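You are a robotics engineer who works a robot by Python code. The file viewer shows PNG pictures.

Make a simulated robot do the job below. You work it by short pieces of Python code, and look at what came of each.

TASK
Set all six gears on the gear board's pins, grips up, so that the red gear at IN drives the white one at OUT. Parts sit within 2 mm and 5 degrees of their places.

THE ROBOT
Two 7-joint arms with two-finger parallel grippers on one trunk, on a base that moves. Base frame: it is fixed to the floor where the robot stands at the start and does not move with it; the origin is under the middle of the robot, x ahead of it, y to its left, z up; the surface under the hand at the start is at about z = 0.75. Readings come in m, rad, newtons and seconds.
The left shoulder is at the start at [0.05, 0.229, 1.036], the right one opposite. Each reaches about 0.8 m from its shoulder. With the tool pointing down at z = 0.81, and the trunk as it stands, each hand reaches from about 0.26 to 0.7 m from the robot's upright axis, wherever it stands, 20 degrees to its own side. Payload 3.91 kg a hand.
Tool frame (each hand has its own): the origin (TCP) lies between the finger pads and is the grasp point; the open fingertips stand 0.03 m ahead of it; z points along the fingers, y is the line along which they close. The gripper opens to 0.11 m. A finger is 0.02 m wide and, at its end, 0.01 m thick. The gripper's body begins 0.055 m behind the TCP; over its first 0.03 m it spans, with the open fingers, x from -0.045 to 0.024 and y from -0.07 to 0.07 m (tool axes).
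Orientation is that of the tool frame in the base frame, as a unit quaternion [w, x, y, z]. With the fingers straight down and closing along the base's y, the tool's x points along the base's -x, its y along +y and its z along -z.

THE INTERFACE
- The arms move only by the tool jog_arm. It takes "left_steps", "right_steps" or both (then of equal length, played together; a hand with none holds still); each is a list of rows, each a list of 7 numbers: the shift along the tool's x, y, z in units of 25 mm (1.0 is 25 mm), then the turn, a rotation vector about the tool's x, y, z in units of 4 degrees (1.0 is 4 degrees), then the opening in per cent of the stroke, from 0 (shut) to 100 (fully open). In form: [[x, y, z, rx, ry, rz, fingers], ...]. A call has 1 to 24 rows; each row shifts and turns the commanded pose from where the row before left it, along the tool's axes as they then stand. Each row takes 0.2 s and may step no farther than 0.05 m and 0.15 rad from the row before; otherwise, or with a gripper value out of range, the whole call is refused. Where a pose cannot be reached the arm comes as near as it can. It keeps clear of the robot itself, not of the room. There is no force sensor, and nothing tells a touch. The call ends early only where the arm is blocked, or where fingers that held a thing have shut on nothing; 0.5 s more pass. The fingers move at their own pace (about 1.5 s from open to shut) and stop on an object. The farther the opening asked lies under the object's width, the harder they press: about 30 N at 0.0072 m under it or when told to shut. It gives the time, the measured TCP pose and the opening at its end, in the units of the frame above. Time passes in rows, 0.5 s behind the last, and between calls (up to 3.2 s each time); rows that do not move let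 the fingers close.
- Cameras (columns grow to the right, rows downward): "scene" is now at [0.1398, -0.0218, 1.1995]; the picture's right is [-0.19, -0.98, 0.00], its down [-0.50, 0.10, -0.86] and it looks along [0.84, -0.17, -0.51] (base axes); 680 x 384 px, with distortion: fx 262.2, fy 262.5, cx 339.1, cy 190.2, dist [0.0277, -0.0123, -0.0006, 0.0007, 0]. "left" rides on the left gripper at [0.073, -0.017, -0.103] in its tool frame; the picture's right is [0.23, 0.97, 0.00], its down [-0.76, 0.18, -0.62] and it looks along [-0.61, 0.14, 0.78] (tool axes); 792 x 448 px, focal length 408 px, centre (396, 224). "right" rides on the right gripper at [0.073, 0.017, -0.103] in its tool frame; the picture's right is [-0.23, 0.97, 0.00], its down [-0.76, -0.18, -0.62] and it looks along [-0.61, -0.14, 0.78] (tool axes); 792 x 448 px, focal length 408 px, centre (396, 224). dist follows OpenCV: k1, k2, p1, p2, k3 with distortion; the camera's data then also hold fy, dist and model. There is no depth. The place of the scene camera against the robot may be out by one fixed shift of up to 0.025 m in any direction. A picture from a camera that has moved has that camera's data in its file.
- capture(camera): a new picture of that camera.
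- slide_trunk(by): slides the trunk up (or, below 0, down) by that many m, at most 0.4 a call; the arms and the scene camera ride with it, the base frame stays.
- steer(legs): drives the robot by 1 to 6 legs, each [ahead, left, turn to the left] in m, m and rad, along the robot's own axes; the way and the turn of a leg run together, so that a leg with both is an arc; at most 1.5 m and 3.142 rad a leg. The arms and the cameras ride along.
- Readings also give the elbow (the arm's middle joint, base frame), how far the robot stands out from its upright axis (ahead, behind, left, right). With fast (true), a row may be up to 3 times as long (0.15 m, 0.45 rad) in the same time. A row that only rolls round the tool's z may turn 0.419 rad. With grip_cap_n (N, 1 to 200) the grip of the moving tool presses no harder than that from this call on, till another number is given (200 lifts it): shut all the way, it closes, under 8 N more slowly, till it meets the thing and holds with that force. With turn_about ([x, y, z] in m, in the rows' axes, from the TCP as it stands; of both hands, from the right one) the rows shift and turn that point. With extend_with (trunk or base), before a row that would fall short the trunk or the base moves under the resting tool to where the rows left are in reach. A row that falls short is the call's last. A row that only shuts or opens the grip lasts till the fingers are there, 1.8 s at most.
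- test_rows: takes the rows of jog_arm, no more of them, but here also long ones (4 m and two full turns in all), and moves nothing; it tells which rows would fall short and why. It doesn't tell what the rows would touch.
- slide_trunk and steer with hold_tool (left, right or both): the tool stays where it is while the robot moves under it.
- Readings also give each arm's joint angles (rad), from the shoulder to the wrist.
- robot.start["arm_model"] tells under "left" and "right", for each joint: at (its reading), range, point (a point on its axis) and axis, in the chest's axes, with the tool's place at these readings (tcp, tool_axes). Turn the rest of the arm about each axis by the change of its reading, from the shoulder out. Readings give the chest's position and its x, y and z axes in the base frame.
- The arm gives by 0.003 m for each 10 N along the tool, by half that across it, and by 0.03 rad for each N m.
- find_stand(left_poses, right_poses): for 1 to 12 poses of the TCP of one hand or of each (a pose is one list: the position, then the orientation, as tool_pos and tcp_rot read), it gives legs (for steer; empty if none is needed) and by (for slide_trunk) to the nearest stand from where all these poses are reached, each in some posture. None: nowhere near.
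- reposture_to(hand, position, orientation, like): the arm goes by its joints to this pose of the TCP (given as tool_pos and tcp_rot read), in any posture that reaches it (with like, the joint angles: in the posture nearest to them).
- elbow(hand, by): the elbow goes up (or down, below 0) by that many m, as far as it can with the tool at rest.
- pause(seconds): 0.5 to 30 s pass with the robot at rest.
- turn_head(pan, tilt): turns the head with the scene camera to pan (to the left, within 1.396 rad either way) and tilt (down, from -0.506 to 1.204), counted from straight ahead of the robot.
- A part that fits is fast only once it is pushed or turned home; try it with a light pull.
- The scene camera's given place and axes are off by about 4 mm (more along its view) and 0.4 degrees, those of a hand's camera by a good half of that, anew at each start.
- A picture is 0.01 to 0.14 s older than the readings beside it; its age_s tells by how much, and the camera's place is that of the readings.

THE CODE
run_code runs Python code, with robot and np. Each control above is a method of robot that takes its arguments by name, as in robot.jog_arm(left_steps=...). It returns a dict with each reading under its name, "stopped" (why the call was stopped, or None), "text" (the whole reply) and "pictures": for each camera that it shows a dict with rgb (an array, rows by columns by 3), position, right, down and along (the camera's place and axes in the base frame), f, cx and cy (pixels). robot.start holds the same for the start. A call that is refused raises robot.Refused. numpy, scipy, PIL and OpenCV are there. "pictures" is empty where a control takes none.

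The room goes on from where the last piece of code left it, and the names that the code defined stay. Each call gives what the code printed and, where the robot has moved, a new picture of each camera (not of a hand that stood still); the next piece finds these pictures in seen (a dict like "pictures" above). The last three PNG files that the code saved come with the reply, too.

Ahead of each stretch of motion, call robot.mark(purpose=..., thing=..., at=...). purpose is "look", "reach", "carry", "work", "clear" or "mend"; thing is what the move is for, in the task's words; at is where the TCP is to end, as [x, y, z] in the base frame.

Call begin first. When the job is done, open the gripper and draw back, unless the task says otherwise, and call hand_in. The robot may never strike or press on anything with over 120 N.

Request:
begin()

```text
The code runs in /workdir/runs/start0.
time: 0.0
left_tool_pos: [0.3712, 0.1872, 1.0146]
left_tcp_rot: [0.0, 0.001, 1.0, 0.0]
left_finger_gap: 0.1101
left_joint angles: [1.688, 0.803, -1.127, 1.99, -1.258, 2.011, -1.864]
left_elbow: [0.2741, 0.4385, 1.0726]
right_tool_pos: [0.3136, -0.4753, 1.0117]
right_tcp_rot: [0.0, 0.001, 1.0, -0.001]
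right_finger_gap: 0.1098
right_joint angles: [0.398, 2.018, -0.195, 1.861, 2.033, -1.665, 0.182]
right_elbow: [0.0176, -0.5091, 1.1656]
trunk travel left (down, up): [-0.256, 0.247]
robot x, y, heading: [0.0001, -0.0019, 0.003]
stands out: [0.417, 0.295, 0.508, 0.575]
chest position: [0.0008, 0.0002, 1.036]
chest axes: [[1.0, 0.0, 0.0], [0.0, 1.0, 0.0], [0.0, 0.0, 1.0]]
head pan, tilt: [-0.195, 0.536]
at 0 s; pictures: scene, right, left
```

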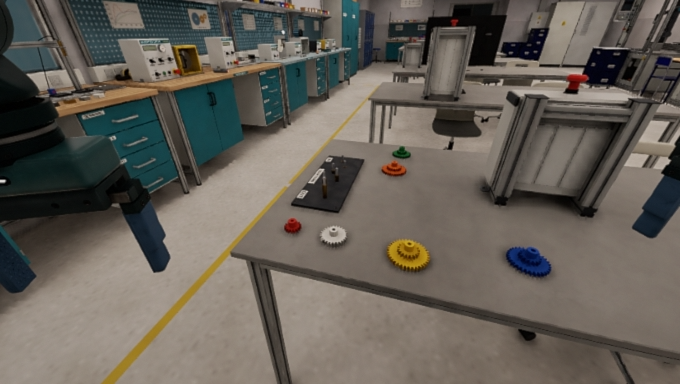

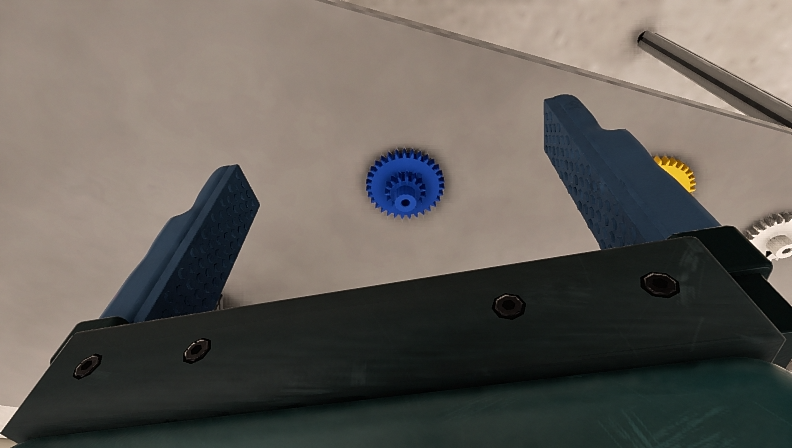

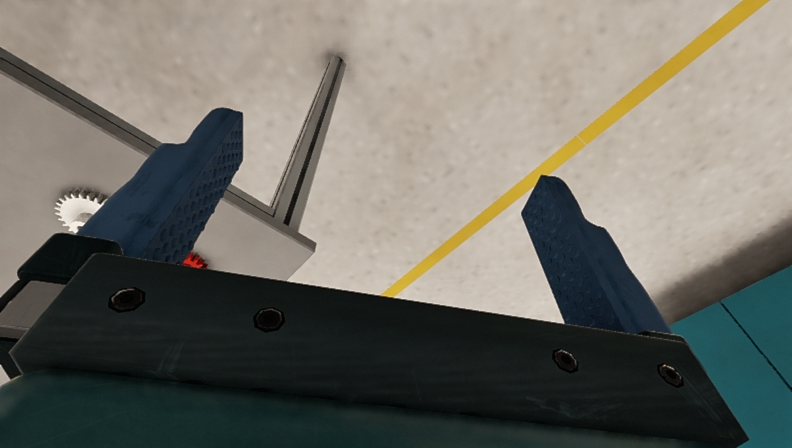

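```python
import cv2, json
from PIL import Image
S=robot.start
print(S.keys())
for k,v in S.items():
    if k not in('pictures','text'): print(k,v)
for c,p in S['pictures'].items():
    print(c,{k:v for k,v in p.items() if k!='rgb'})
im=S['pictures']['scene']['rgb']
Image.fromarray(im[130:290,270:450]).resize((1260,1120),Image.BICUBIC).save('a.png')
```

```text
dict_keys(['stopped', 'text', 'time', 'left_tool_pos', 'left_tcp_rot', 'left_finger_gap', 'left_joint angles', 'left_elbow', 'right_tool_pos', 'right_tcp_rot', 'right_finger_gap', 'right_joint angles', 'right_elbow', 'trunk travel left (down, up)', 'robot x, y, heading', 'stands out', 'chest position', 'chest axes', 'head pan, tilt', 'pictures', 'arm_model'])
stopped None
time 0.0
left_tool_pos [0.3712, 0.1872, 1.0146]
left_tcp_rot [0.0, 0.001, 1.0, 0.0]
left_finger_gap 0.1101
left_joint angles [1.688, 0.803, -1.127, 1.99, -1.258, 2.011, -1.864]
left_elbow [0.2741, 0.4385, 1.0726]
right_tool_pos [0.3136, -0.4753, 1.0117]
right_tcp_rot [0.0, 0.001, 1.0, -0.001]
right_finger_gap 0.1098
right_joint angles [0.398, 2.018, -0.195, 1.861, 2.033, -1.665, 0.182]
right_elbow [0.0176, -0.5091, 1.1656]
trunk travel left (down, up) [-0.256, 0.247]
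robot x, y, heading [0.0001, -0.0019, 0.003]
stands out [0.417, 0.295, 0.508, 0.575]
chest position [0.0008, 0.0002, 1.036]
chest axes [[1.0, 0.0, 0.0], [0.0, 1.0, 0.0], [0.0, 0.0, 1.0]]
head pan, tilt [-0.195, 0.536]
arm_model {'left': {'at': [1.68826, 0.80233, -1.12748, 1.99055, -1.25751, 2.00992, -1.86436], 'range': [[-1.15192, 2.96706], [-0.40143, 2.56563], [-2.56563, 2.56563], [0.03491, 2.51327], [-2.86234, 2.86234], [-2.00713, 2.00713], [-3.00197, 3.00197]], 'point': [[0.05, 0.1646, 0.0], [0.05, 0.229, 0.0], [0.1142, 0.2959, 0.0076], [0.2759, 0.4393, 0.0353], [0.3185, 0.3642, 0.0817], [0.3719, 0.1875, 0.1685], [0.3719, 0.1875, 0.1135]], 'axis': [[0.0, -1.0, 0.0], [-0.1171, 0.0, 0.9931], [-0.6902, -0.719, -0.0814], [0.4121, -0.2981, -0.861], [-0.2619, 0.8663, -0.4254], [0.9572, 0.2894, 0.0001], [-0.0001, 0.0002, 1.0]], 'slides': [False, False, False, False, False, False, False], 'tcp': [0.3719, 0.1874, -0.0215], 'tool_axes': [[-1.0, -0.0001, -0.0001], [-0.0001, 1.0, -0.0002], [0.0001, -0.0002, -1.0]]}, 'right': {'at': [0.39741, 2.0183, -0.1946, 1.86087, 2.03278, -1.66557, 0.18064], 'range': [[-1.15192, 2.96706], [-0.40143, 2.56563], [-2.56563, 2.56563], [0.03491, 2.51327], [-2.86234, 2.86234], [-2.00713, 2.00713], [-3.00197, 3.00197]], 'point': [[0.05, -0.1646, 0.0], [0.05, -0.229, 0.0], [0.0344, -0.3128, 0.0371], [0.0175, -0.5102, 0.128], [0.1139, -0.5109, 0.1461], [0.3137, -0.4746, 0.1657], [0.3138, -0.4747, 0.1107]], 'axis': [[0.0, -1.0, 0.0], [-0.922, 0.0, -0.3871], [-0.1675, -0.9016, 0.3989], [-0.1641, 0.4245, 0.8904], [0.9794, 0.1777, 0.0958], [0.1784, -0.984, 0.0014], [0.0014, -0.0012, -1.0]], 'slides': [False, False, False, False, False, False, False], 'tcp': [0.314, -0.4748, -0.0243], 'tool_axes': [[-1.0, 0.0013, -0.0014], [0.0013, 1.0, -0.0012], [0.0014, -0.0012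, -1.0]]}}
scene {'position': array([ 0.1398, -0.0218,  1.1995]), 'right': array([-0.1938, -0.981 ,  0.    ]), 'down': array([-0.5009,  0.099 , -0.8598]), 'along': array([ 0.8435, -0.1666, -0.5106]), 'f': 262.2, 'cx': 339.1, 'cy': 190.2, 'fy': 262.5, 'dist': array([ 0.0277, -0.0123, -0.0006,  0.0007,  0.    ]), 'model': 'radial', 'age_s': 0.036}
right {'position': array([ 0.2412, -0.4565,  1.1139]), 'right': array([ 0.2278,  0.9737, -0.0022]), 'down': array([ 0.761 , -0.1766,  0.6243]), 'along': array([ 0.6075, -0.1438, -0.7812]), 'f': 408.2, 'cx': 396.0, 'cy': 224.0, 'age_s': 0.048}
left {'position': array([0.2991, 0.1697, 1.1187]), 'right': array([-0.2281,  0.9736, -0.0019]), 'down': array([0.7613, 0.1796, 0.6231]), 'along': array([ 0.607 ,  0.1407, -0.7822]), 'f': 408.2, 'cx': 396.0, 'cy': 224.0, 'age_s': 0.046}
at 0 s; pictures: a.png
```

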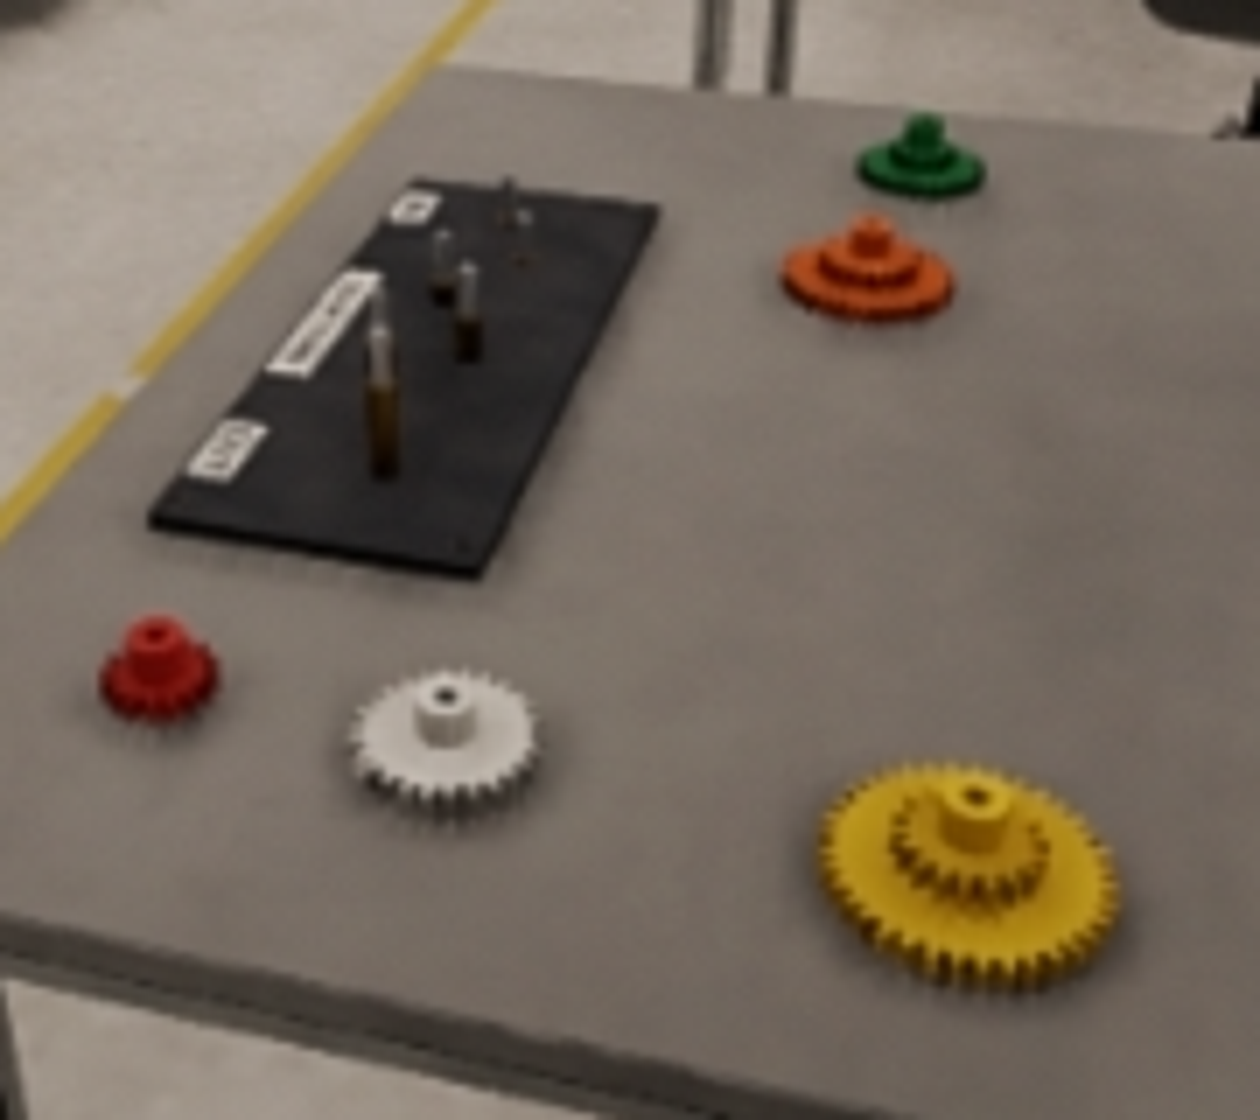

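```python
from scipy.spatial.transform import Rotation as Rot
np.set_printoptions(precision=4,suppress=True,linewidth=150)
def camR(p):
    R=np.stack([p['right'],p['down'],p['along']],1)
    U,_,V=np.linalg.svd(R); return U@V
def Kof(p): return np.array([[p['f'],0,p['cx']],[0,p.get('fy',p['f']),p['cy']],[0,0,1.]])
def ray(p,u,v):
    if 'dist' in p:
        x,y=cv2.undistortPoints(np.array([[[u,v]]],float),Kof(p),np.array(p['dist'],float))[0,0]
    else: x,y=(u-p['cx'])/p['f'],(v-p['cy'])/p['f']
    d=camR(p)@np.array([x,y,1]); return d/np.linalg.norm(d)
def onz(p,u,v,z):
    d=ray(p,u,v); o=np.array(p['position']); return o+d*(z-o[2])/d[2]
def proj(p,P):
    P=np.atleast_2d(P); c=(P-p['position'])@camR(p)
    if 'dist' in p:
        return cv2.projectPoints(c,np.zeros(3),np.zeros(3),Kof(p),np.array(p['dist'],float))[0][:,0]
    return c[:,:2]/c[:,2:]*p['f']+[p['cx'],p['cy']]
def tri(obs):
    A=np.zeros((3,3));b=np.zeros(3)
    for p,u,v in obs:
        d=ray(p,u,v);M=np.eye(3)-np.outer(d,d);A+=M;b+=M@p['position']
    X=np.linalg.solve(A,b)
    return X,[proj(p,X)[0]-[u,v] for p,u,v in obs]
def crop(p,x0,y0,x1,y1,s,name,gain=1,gamma=1):
    im=p['rgb'] if isinstance(p,dict) else p
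    a=np.clip(((im[y0:y1,x0:x1]/255.)**gamma)*gain*255,0,255).astype(np.uint8)
    Image.fromarray(a).resize((a.shape[1]*s,a.shape[0]*s),Image.BICUBIC).save(name)
sc=S['pictures']['scene'];rc=S['pictures']['right'];lc=S['pictures']['left']
def z7(u,v): return 270+(u+.5)/7-.5,130+(v+.5)/7-.5
for n,(u,v) in dict(red=(158,680),white=(445,738),yellow=(968,870),orange=(868,275),green=(920,168),b1=(150,518),b2=(482,568),b3=(661,205),b4=(413,180),p6=(384,472),p4=(467,357),p3=(442,298),p2=(523,262),p1=(507,222)).items():
    print(n,onz(sc,*z7(u,v),0.757))
print('blue',onz(sc,528,261,0.757),onz(rc,405,183,0.757))
print(tri([(sc,533,250),(rc,405,203)]))
for u,v in [(231,252),(335,139),(679,354),(490,152),(495,207),(594,219),(485,190)]: print(onz(sc,u,v,0.75))
crop(rc,345,130,465,235,8,'a.png')
```

```text
red [ 0.7076 -0.0059  0.757 ]
white [ 0.6531 -0.1076  0.757 ]
yellow [ 0.5535 -0.2675  0.757 ]
orange [ 0.9869 -0.4013  0.757 ]
green [ 1.1217 -0.4874  0.757 ]
b1 [ 0.8211 -0.0072  0.757 ]
b2 [ 0.7562 -0.1416  0.757 ]
b3 [ 1.0994 -0.3162  0.757 ]
b4 [ 1.1646 -0.1786  0.757 ]
p6 [ 0.8385 -0.1124  0.757 ]
p4 [ 0.9378 -0.1693  0.757 ]
p3 [ 1.0049 -0.1684  0.757 ]
p2 [ 1.0397 -0.2201  0.757 ]
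p1 [ 1.0935 -0.2222  0.757 ]
blue [ 0.4819 -0.5228  0.757 ] [ 0.4679 -0.5007  0.757 ]
(array([ 0.463 , -0.4992,  0.8066]), [array([1.1258, 1.9943]), array([1.2825, 4.3741])])
[0.6483 0.1419 0.75  ]
[ 1.3766 -0.2452  0.75  ]
[ 0.2615 -0.6101  0.75  ]
[ 1.0755 -0.8819  0.75  ]
[ 0.6944 -0.6088  0.75  ]
[ 0.5893 -0.8358  0.75  ]
[ 0.7891 -0.6457  0.75  ]
at 0 s; pictures: a.png
```

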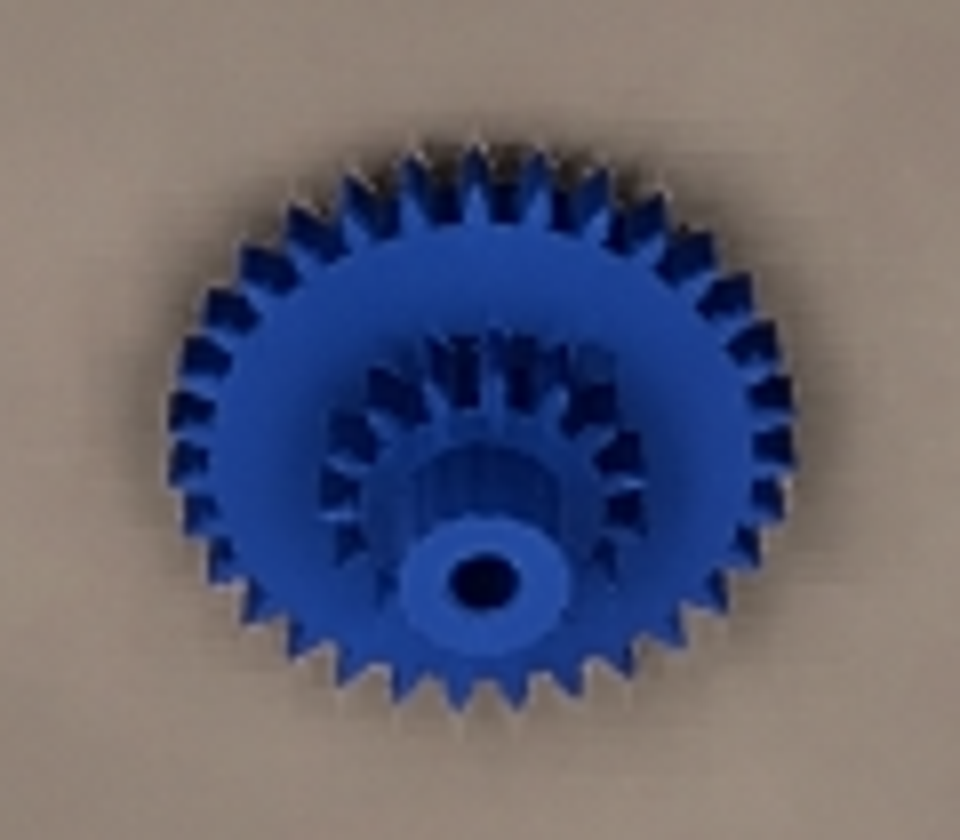

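```python
crop(rc,640,140,792,280,7,'a.png')
crop(lc,40,170,330,290,5,'b.png')
crop(sc,310,148,356,204,22,'c.png',gain=1.3,gamma=0.7)
for u,v in [(190,192),(240,160),(288,126),(110,375),(285,190),(370,98),(283,383)]: print(onz(sc,u,v,0.0))
print(onz(lc,336,58,0),onz(rc,642,38,0))
print(tri([(sc,231,252),(lc,315,250)]))
```

```text
[2.3445 0.88   0.    ]
[2.9745 0.5359 0.    ]
[ 4.1395 -0.0218  0.    ]
[0.8566 0.7886 0.    ]
[2.2187 0.0619 0.    ]
[ 5.8309 -1.8291  0.    ]
[0.6894 0.098  0.    ]
[0.6567 0.0882 0.    ] [0.6567 0.09   0.    ]
(array([0.6646, 0.1479, 0.7337]), [array([-0.1744,  0.6088]), array([-0.5636,  1.0361])])
at 0 s; pictures: a.png, b.png, c.png
```

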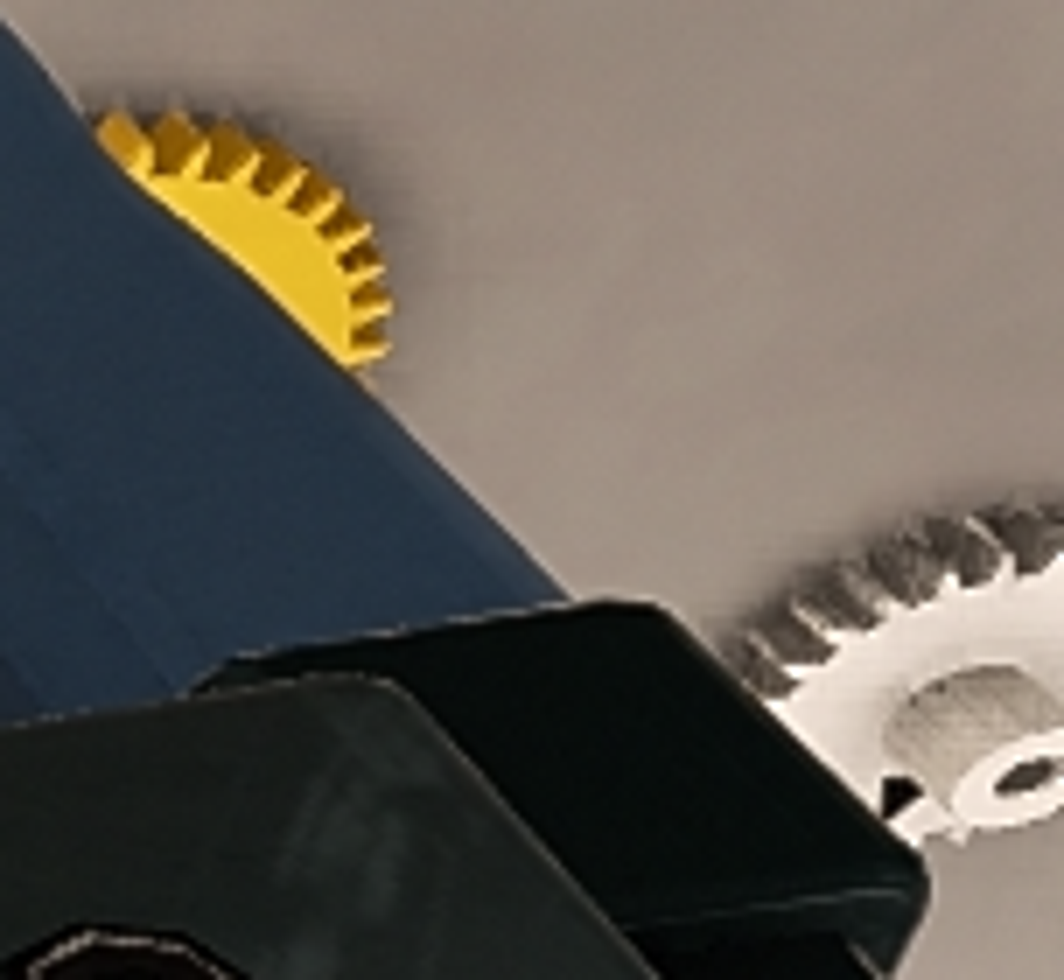

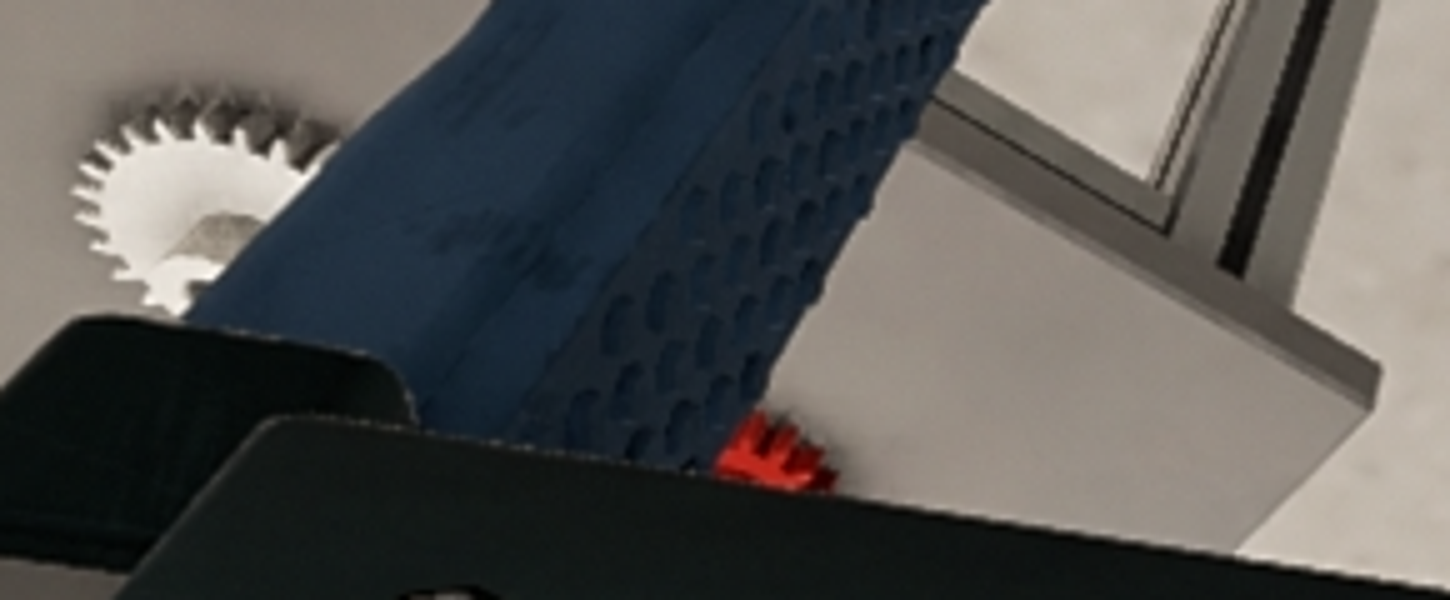

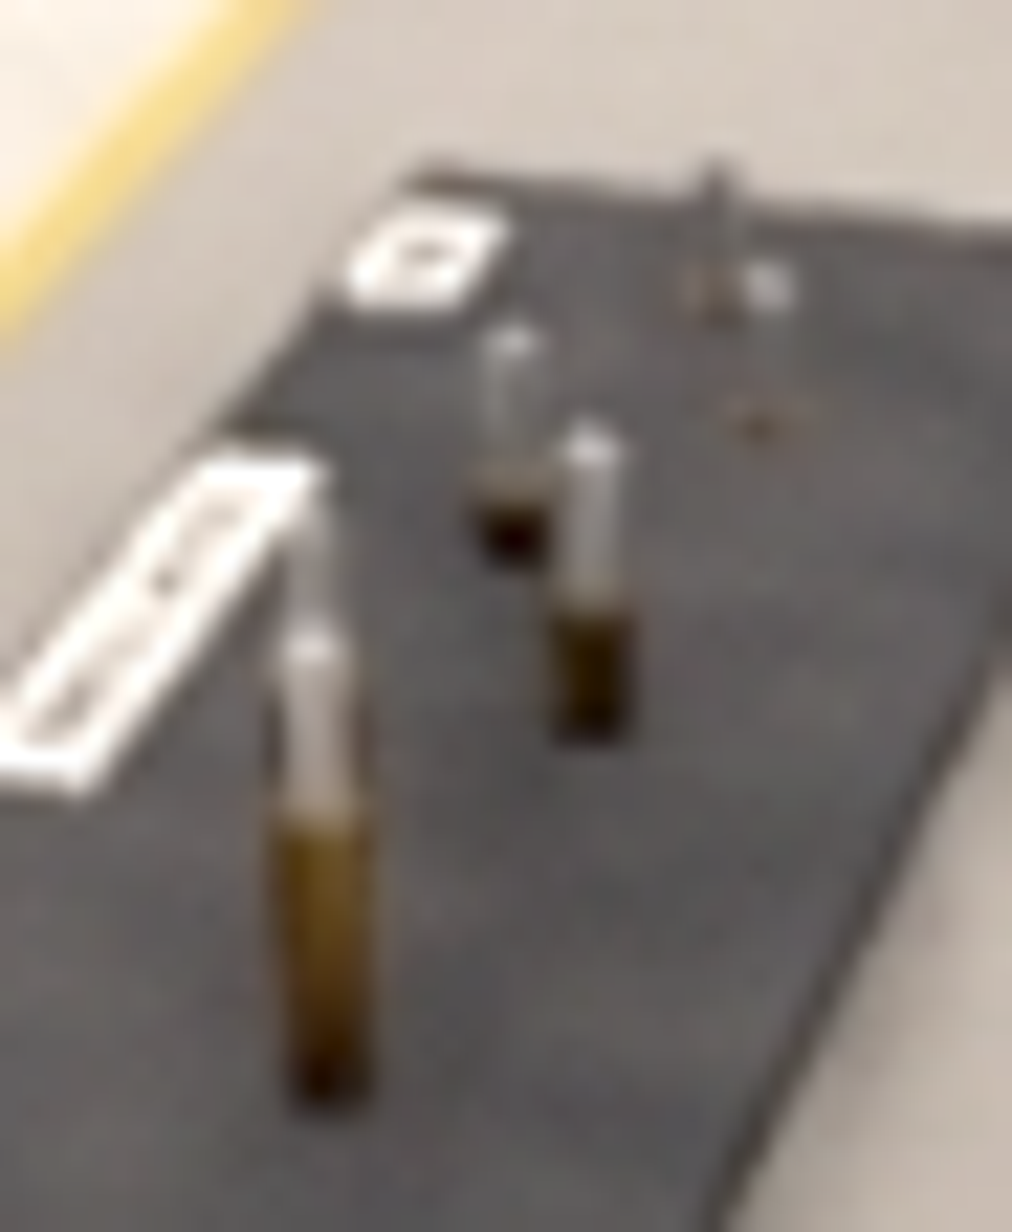

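```python
W,r=tri([(rc,786.3,250.4),(lc,78.5,226)]);print(W,r)
print(proj(sc,W),z7(446,695))
for z in (0.74,0.75,0.76):
    print(z,onz(rc,320,1,z),onz(rc,791,133,z),onz(lc,313.5,251.5,z),onz(lc,221,199,z),onz(lc,287,280,z))
# scene shift: white hole, blue hole, corner
from scipy.optimize import least_squares
def res(x):
    p=dict(sc);p['position']=sc['position']+x[:3]
    zt=x[3]
    B=onz(rc,405.0,202.3,zt+0.037); Cn=onz(lc,313.5,251.5,zt); Wt=onz(rc,786.3,250.4,zt+0.026)
    return np.r_[proj(p,B)[0]-[533,250.3],proj(p,Cn)[0]-[231,251.5],proj(p,Wt)[0]-z7(446,695),(proj(lc,Wt)[0]-[78.5,226])*.5,x[:3]/0.02]
o=least_squares(res,[0,0,0,0.75]);print(o.x,o.fun)
crop(sc,495,235,560,285,14,'a.png',gamma=0.7)
crop(sc,372,138,422,182,20,'b.png',gamma=0.7)
```

```text
[ 0.6439 -0.1009  0.775 ] [array([0.5295, 2.1881]), array([ 0.7979, -2.2068])]
[[331.0448 232.1399]] (333.2857142857143, 228.85714285714286)
0.74 [ 0.291  -0.5327  0.74  ] [ 0.508  -0.1169  0.74  ] [0.6597 0.1472 0.74  ] [0.6032 0.0367 0.74  ] [0.7192 0.1182 0.74  ]
0.75 [ 0.2896 -0.5307  0.75  ] [ 0.5009 -0.126   0.75  ] [0.6501 0.1478 0.75  ] [0.5952 0.0403 0.75  ] [0.7081 0.1196 0.75  ]
0.76 [ 0.2883 -0.5286  0.76  ] [ 0.4937 -0.1351  0.76  ] [0.6406 0.1484 0.76  ] [0.5872 0.0438 0.76  ] [0.697  0.1209 0.76  ]
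[ 0.0014  0.0063 -0.0113  0.7474] [-0.1862  2.1743 -0.3164 -3.0989  0.4881  0.7504  0.577  -2.2559  0.0694  0.3166 -0.5648]
at 0 s; pictures: a.png, b.png
```

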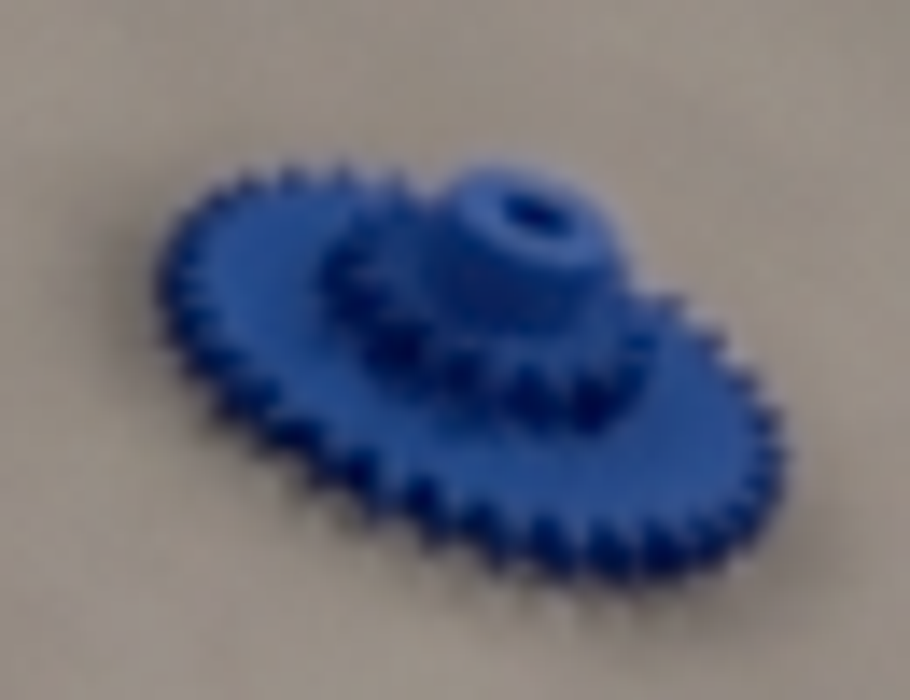

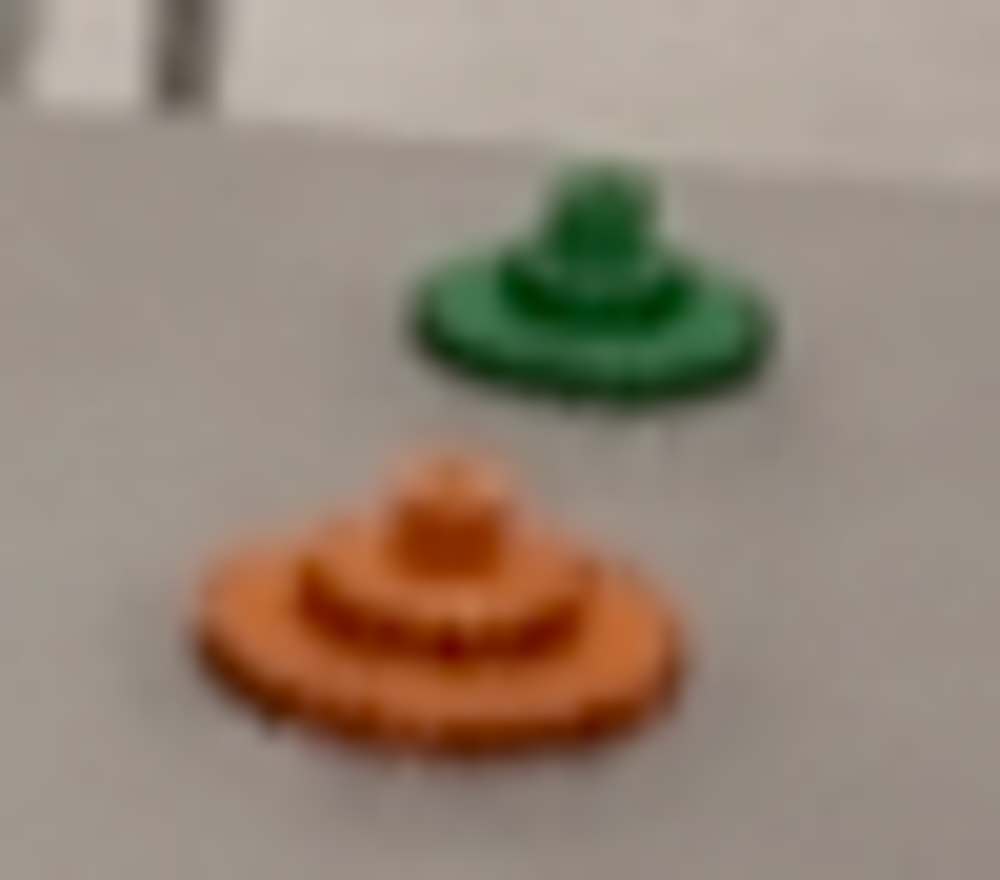

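```python
SH=np.array([0.001,0.006,-0.009])
def fixs(p):
    p=dict(p);p['position']=p['position']+SH;return p
sc2=fixs(sc)
def rect(p,c,z,half=0.055,n=440,gamma=1,rings=(),col=(255,255,255),ang=0):
    # top view: up = +x (turned by ang), left = +y
    t=(np.arange(n)+.5)/n*2*half-half
    A,B=np.meshgrid(t,t)
    ca,sa=np.cos(ang),np.sin(ang)
    X=c[0]+(-B)*ca-(-A)*sa;Y=c[1]+(-B)*sa+(-A)*ca
    uv=proj(p,np.stack([X.ravel(),Y.ravel(),np.full(n*n,z)],1)).reshape(n,n,2).astype(np.float32)
    o=cv2.remap(p['rgb'],uv[...,0],uv[...,1],cv2.INTER_CUBIC)
    o=np.ascontiguousarray((255*(o/255.)**gamma).astype(np.uint8))
    for r in rings: cv2.circle(o,(int((n/2-.5)*16),)*2,int(r/half*n/2*16),col,1,cv2.LINE_AA,4)
    return o
G0=dict(blue=onz(rc,405,182.7+2,0.76),yellow=onz(sc2,*z7(968,862),0.76),white=onz(sc2,*z7(445,730),0.76),red=onz(sc2,*z7(158,670),0.76),orange=onz(sc2,*z7(868,271),0.76),green=onz(sc2,*z7(920,164),0.76))
print(G0)
T=[rect(rc if k=='blue' else sc2,v,0.76,gamma=0.7,rings=(0.02,0.03,0.04,0.05)) for k,v in G0.items()]
Image.fromarray(np.vstack([np.hstack(T[:3]),np.hstack(T[3:])])).save('a.png')
def z22(u,v): return 310+(u+.5)/22-.5,148+(v+.5)/22-.5
tops=[(718,165),(768,275),(514,335),(590,440),(305,500),(312,635)]
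bases=[(712,290),(760,420),(512,540),(592,720),None,(328,1085)]
for t,b in zip(tops,bases):
    if b is None: continue
    B=onz(sc2,*z22(*b),0.757); d=ray(sc2,*z22(*t)); s=np.linalg.norm(B[:2]-sc2['position'][:2])/np.linalg.norm(d[:2]); print(B,sc2['position']+s*d)
```

```text
{'blue': array([ 0.468 , -0.5008,  0.76  ]), 'yellow': array([ 0.5467, -0.2564,  0.76  ]), 'white': array([ 0.6445, -0.1   ,  0.76  ]), 'red': array([ 0.6992, -0.0005,  0.76  ]), 'orange': array([ 0.9695, -0.3868,  0.76  ]), 'green': array([ 1.1019, -0.4712,  0.76  ])}
[ 1.0807 -0.2128  0.757 ] [ 1.0805 -0.2137  0.7814]
[ 1.0259 -0.2099  0.757 ] [ 1.0256 -0.211   0.7843]
[ 0.9889 -0.1598  0.757 ] [ 0.9888 -0.1606  0.7943]
[ 0.9248 -0.1613  0.757 ] [ 0.9248 -0.1612  0.8056]
[ 0.8262 -0.1047  0.757 ] [ 0.8262 -0.1046  0.8286]
at 0 s; pictures: a.png
```

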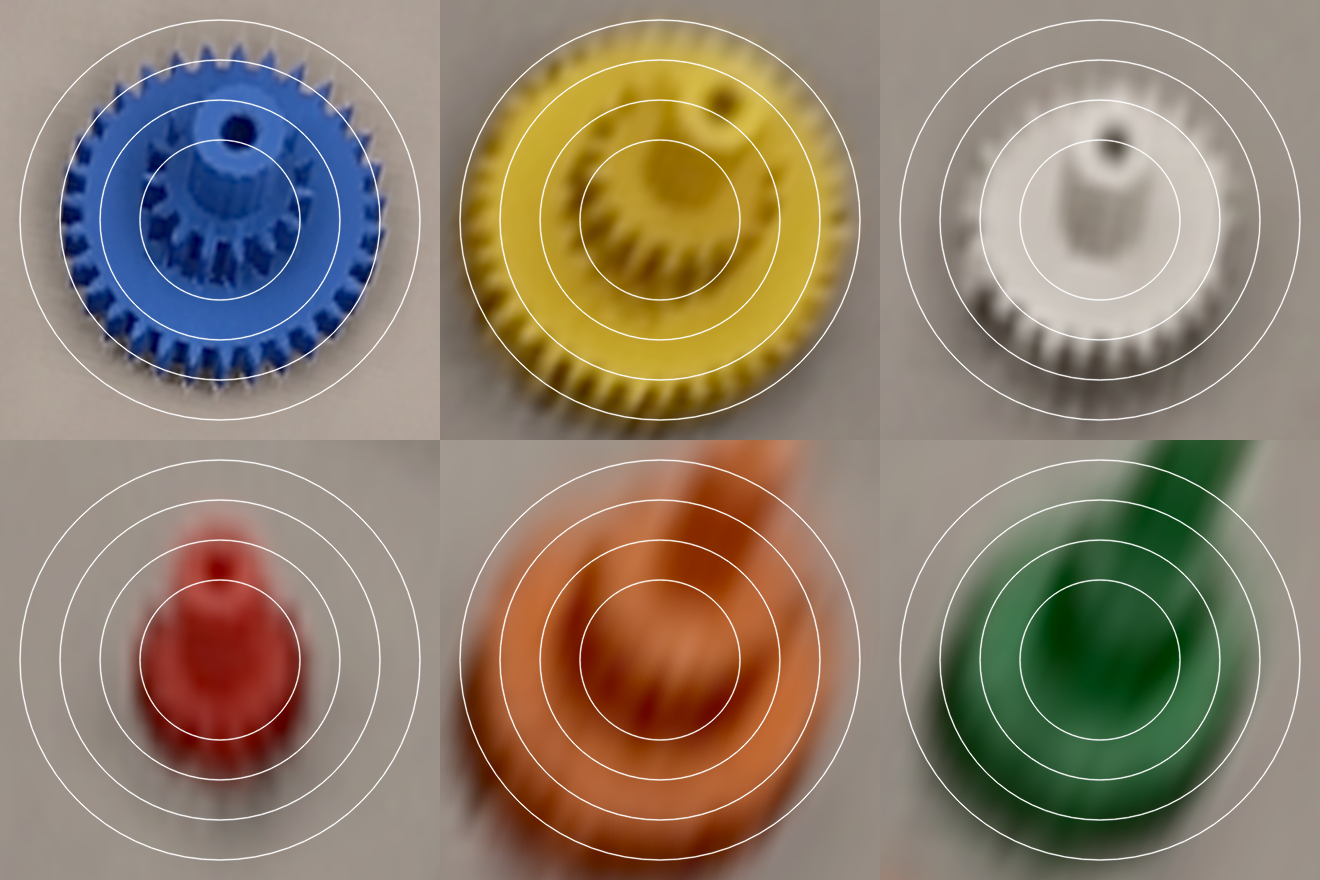

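```python
ims=[robot.capture(camera='scene') for i in range(8)]
print(ims[0].keys()); print(ims[-1]['text'])
A=np.array([i['pictures']['scene']['rgb'] for i in ims],float)
print(A.std(0).mean())
scm=dict(sc2);scm['rgb']=A.mean(0).round().astype(np.uint8)
crop(scm,310,148,356,204,20,'c.png',gain=1.3,gamma=0.7)
P0=np.array([onz(sc2,*z22(*t),z) for t,z in zip(tops,[0.783,0.783,0.7944,0.8058,0.8172,0.8286])]);print(P0,np.linalg.norm(np.diff(P0[:,:2],axis=0),axis=1))
Image.fromarray(np.hstack([rect(rc,G0['blue'],0.76,0.046,700,0.6),rect(rc,G0['blue'],0.771,0.046,700,0.6)])).save('a.png')
Image.fromarray(np.hstack([rect(scm,G0['yellow'],0.76,0.056,700,1),rect(scm,G0['white'],0.76,0.056,700,1)])).save('b.png')
```

```text
dict_keys(['stopped', 'text', 'taken', 'pictures'])
taken
0.6902169692909216
[[ 1.0768 -0.2129  0.783 ]
 [ 1.0285 -0.2116  0.783 ]
 [ 0.9885 -0.1605  0.7944]
 [ 0.9244 -0.1611  0.8058]
 [ 0.8896 -0.1125  0.8172]
 [ 0.8261 -0.1046  0.8286]] [0.0483 0.0649 0.0641 0.0598 0.064 ]
at 0 s; pictures: c.png, a.png, b.png
```

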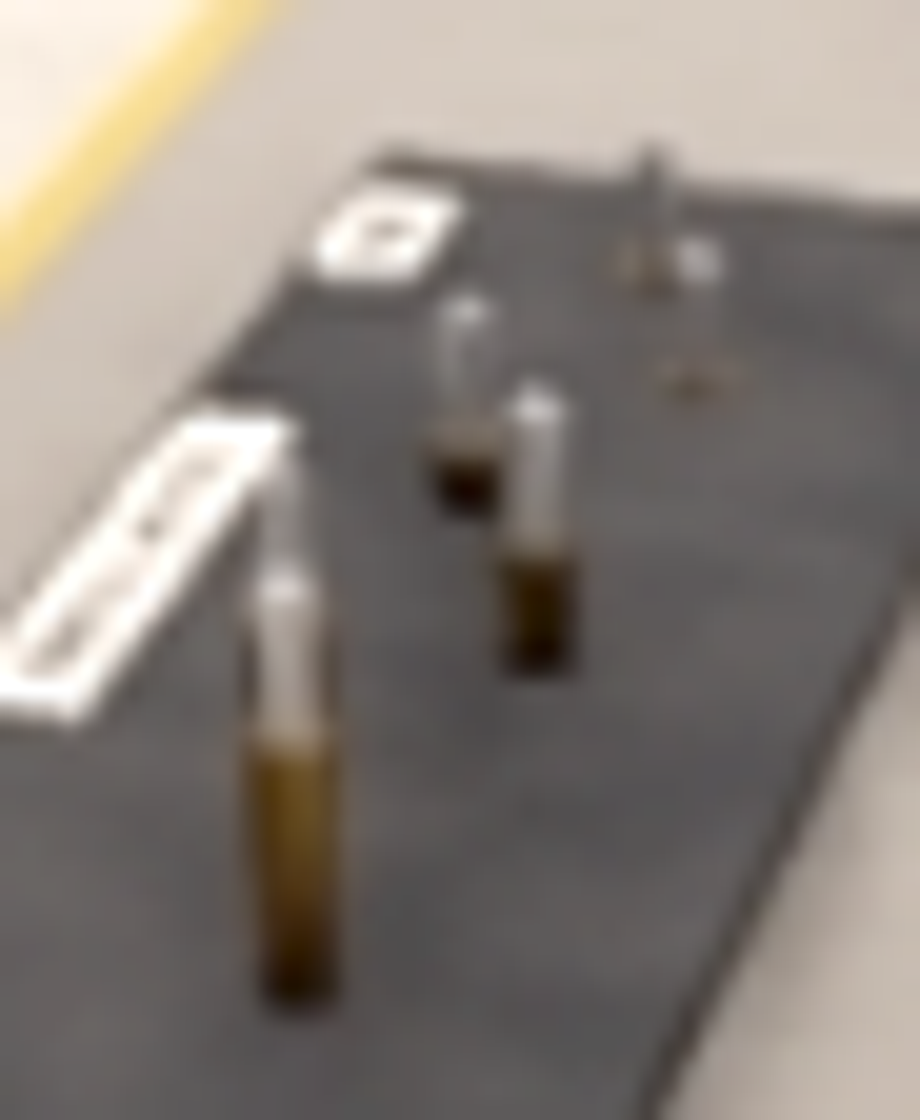

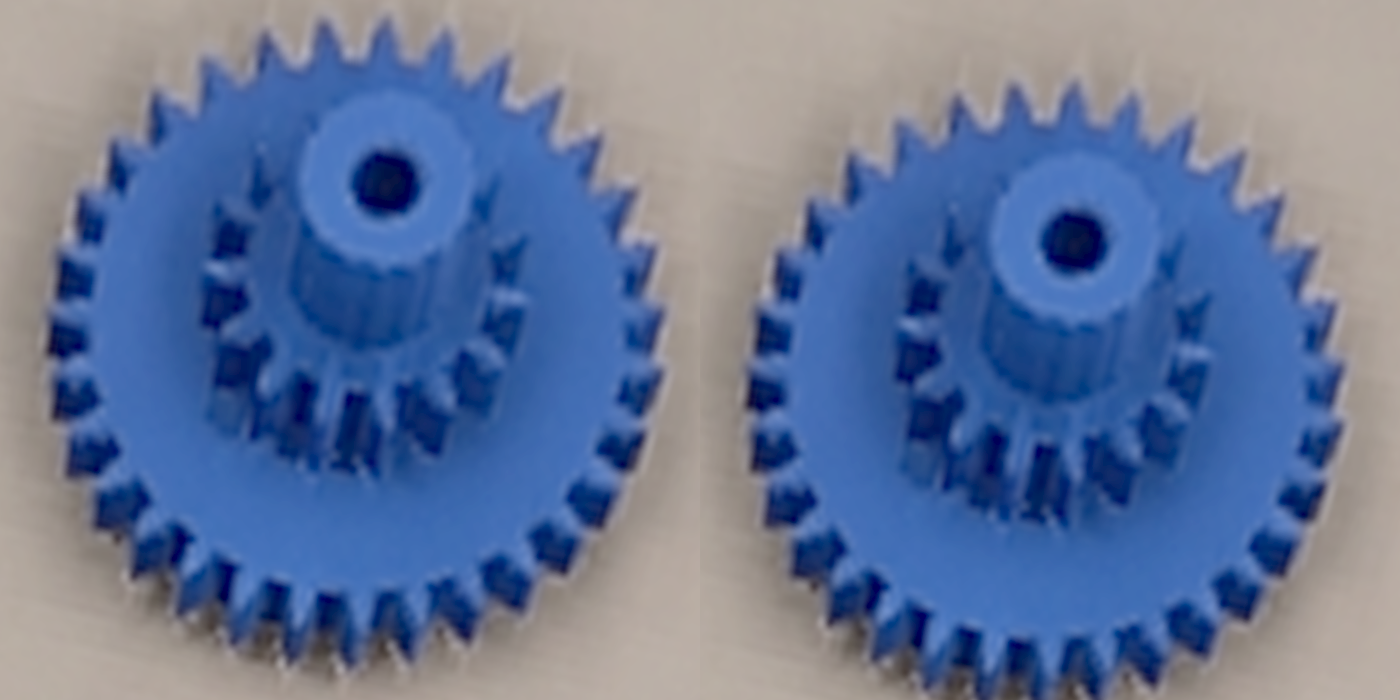

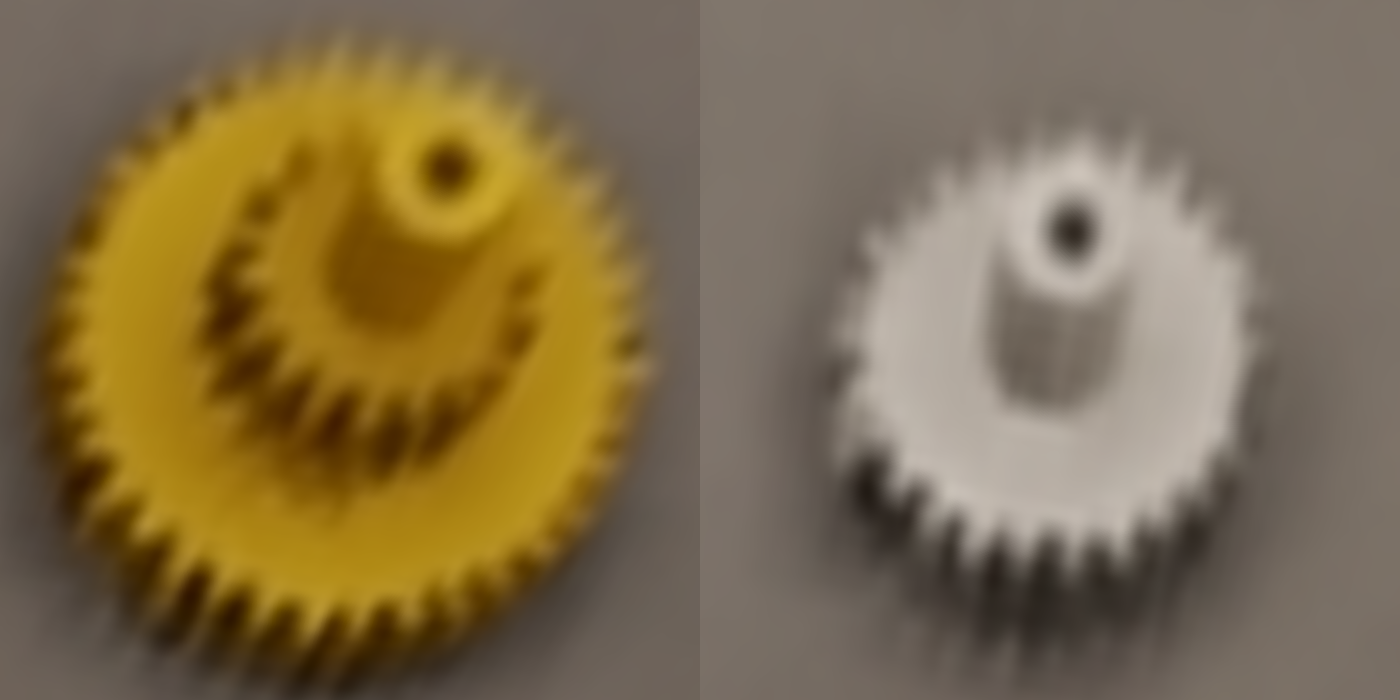

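```python
C0=np.array([0.650,0.148]); th=np.arctan2(-0.5307-0.148,0.2896-0.650); print(np.degrees(th))
ev=np.array([np.cos(th),np.sin(th)]); eu=np.array([-ev[1],ev[0]])
def uv(P): d=np.array(P)[:2]-C0; return np.array([d@eu,d@ev])
def xy(u,v): return C0+u*eu+v*ev
for k,v in G0.items(): print(k,uv(v))
for p in P0: print(uv(p))
print('robot',uv([0,0]),'far corner',uv(onz(sc2,335,139,0.75)),'teal',uv(onz(lc,670,325,0.1)),uv(onz(lc,791,261,0.1)),'bench',uv(onz(sc2,190,192,0)),uv(onz(sc2,288,126,0)))
print('box',[uv(onz(sc2,u,v,0.75)) for u,v in [(495,207),(594,219),(485,190)]])
def Rdown(yaw): return Rot.from_euler('z',yaw).as_matrix()@np.diag([-1.,1,-1])
def q_of(R): q=Rot.from_matrix(R).as_quat(); return [q[3],q[0],q[1],q[2]]
def R_of(q): return Rot.from_quat([q[1],q[2],q[3],q[0]]).as_matrix()
def pose(p,z,yaw): return [float(a) for a in [p[0],p[1],z]+q_of(Rdown(yaw))]
for L,R in [([pose(G0['green'],0.81,th),pose(G0['orange'],0.81,th),pose(P0[1],0.82,th),pose(P0[4],0.86,th)],[pose(G0['yellow'],0.81,th),pose(G0['red'],0.8,th),pose(P0[0],0.82,th),pose(P0[5],0.86,th)]),
            ([pose(G0['green'],0.81,th),pose(G0['yellow'],0.81,th),pose(P0[1],0.82,th),pose(P0[4],0.86,th)],[pose(G0['white'],0.81,th),pose(G0['red'],0.8,th),pose(P0[0],0.82,th),pose(P0[5],0.86,th)])]:
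    try:
        r=robot.find_stand(left_poses=L,right_poses=R);print(r)
    except Exception as e: print(e)
```

```text
-117.96898035459822
blue [0.1436 0.6584]
yellow [0.0984 0.4056]
white [0.1115 0.2216]
red [0.1131 0.1081]
orange [0.533  0.3225]
green [0.6895 0.3349]
[0.5462 0.1186]
[0.503  0.1401]
[0.4437 0.1137]
[0.3873 0.1443]
[0.3338 0.1177]
[0.274  0.1405]
robot [-0.5047  0.4356] far corner [0.8003 0.0084] teal [-0.0386 -1.5413] [-0.4789 -1.5128] bench [ 1.1399 -1.4332] [ 3.1331 -1.4783]
box [array([0.3768, 0.6366]), array([0.3903, 0.8814]), array([0.4758, 0.625 ])]
{'stopped': None, 'text': 'legs: None\nby: None', 'legs': None, 'by': None, 'pictures': {}}
{'stopped': None, 'text': 'legs: None\nby: None', 'legs': None, 'by': None, 'pictures': {}}
at 0 s; pictures: scene
```

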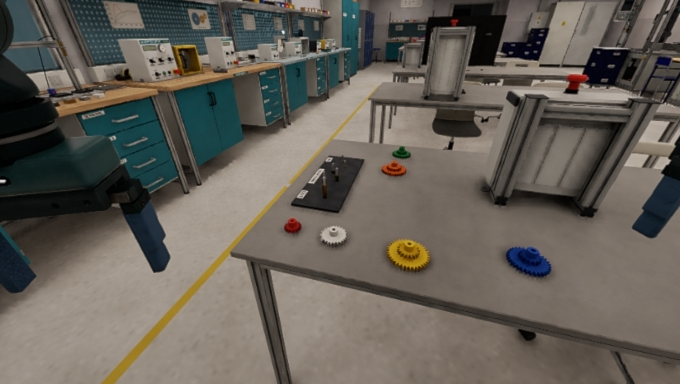

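```python
def endpose(legs,p=(0,0,0)):
    x,y,h=p
    for a,l,t in legs:
        if abs(t)<1e-6: dx,dy=a,l
        else:
            s,c=np.sin(t)/t,(1-np.cos(t))/t; dx,dy=s*a-c*l,c*a+s*l
        x+=np.cos(h)*dx-np.sin(h)*dy;y+=np.sin(h)*dx+np.cos(h)*dy;h+=t
    return np.array([x,y,h])
import time
for n,kw in dict(greenL=dict(left_poses=[pose(G0['green'],0.81,th)]),orangeL=dict(left_poses=[pose(G0['orange'],0.81,th)]),pinsR=dict(right_poses=[pose(P0[0],0.81,th),pose(P0[5],0.86,th)]),pinsL=dict(left_poses=[pose(P0[0],0.81,th),pose(P0[5],0.86,th)]),yellowL=dict(left_poses=[pose(G0['yellow'],0.81,-0.5)]),blueR=dict(right_poses=[pose(G0['blue'],0.81,0)]),both=dict(left_poses=[pose(G0['yellow'],0.81,-0.5)],right_poses=[pose(G0['blue'],0.81,0)])).items():
    t=time.time();r=robot.find_stand(**kw);print(n,r['legs'],r['by'],round(time.time()-t,1))
    if r['legs']: e=endpose(r['legs']);print('   ',uv(e),np.degrees(e[2]))
```

```text
greenL [[1.2, -0.975, 0.0]] 0.0 0.8
    [1.0124 0.7339] 0.0
orangeL [[0.225, -0.15, 0.0], [0.0, 0.0, -1.571]] 0.0 0.6
    [-0.2356  0.4625] -90.01166961505233
pinsR [[0.825, 0.45, 0.0]] 0.0 0.4
    [ 0.0129 -0.3488] 0.0
pinsL [[0.3, 0.0, 0.0], [0.0, 0.0, -1.571]] 0.0 0.8
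    [-0.2397  0.2949] -90.01166961505233
yellowL [[0.15, -0.15, 0.0]] 0.0 0.3
    [-0.3018  0.4977] 0.0
blueR [[0.0, -0.075, 0.0]] 0.0 0.3
    [-0.4695  0.5018] 0.0
both [[0.15, -0.15, 0.0]] 0.0 0.4
    [-0.3018  0.4977] 0.0
at 0 s; pictures: scene
```

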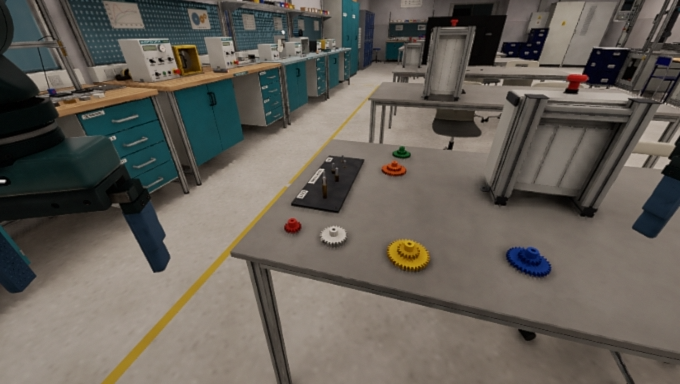

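```python
robot.mark(purpose="look",thing="the floor on the way to the gear board",at=S['left_tool_pos'])
r=robot.turn_head(pan=0.6,tilt=1.15)
print(r['text'])
```

```text
time: 1.5
left_tool_pos: [0.3712, 0.1872, 1.0146]
left_tcp_rot: [0.0, 0.001, 1.0, 0.0]
left_finger_gap: 0.1101
left_joint angles: [1.688, 0.803, -1.127, 1.99, -1.258, 2.011, -1.864]
left_elbow: [0.2741, 0.4385, 1.0726]
right_tool_pos: [0.3136, -0.4753, 1.0117]
right_tcp_rot: [0.0, 0.001, 1.0, -0.001]
right_finger_gap: 0.1098
right_joint angles: [0.398, 2.018, -0.194, 1.861, 2.033, -1.665, 0.182]
right_elbow: [0.0176, -0.5091, 1.1656]
trunk travel left (down, up): [-0.256, 0.247]
robot x, y, heading: [0.0001, -0.0019, 0.003]
stands out: [0.417, 0.295, 0.508, 0.575]
chest position: [0.0008, 0.0002, 1.036]
chest axes: [[1.0, 0.0, 0.0], [0.0, 1.0, 0.0], [0.0, 0.0, 1.0]]
head pan, tilt: [0.599, 1.15]
at 2 s; pictures: scene
```

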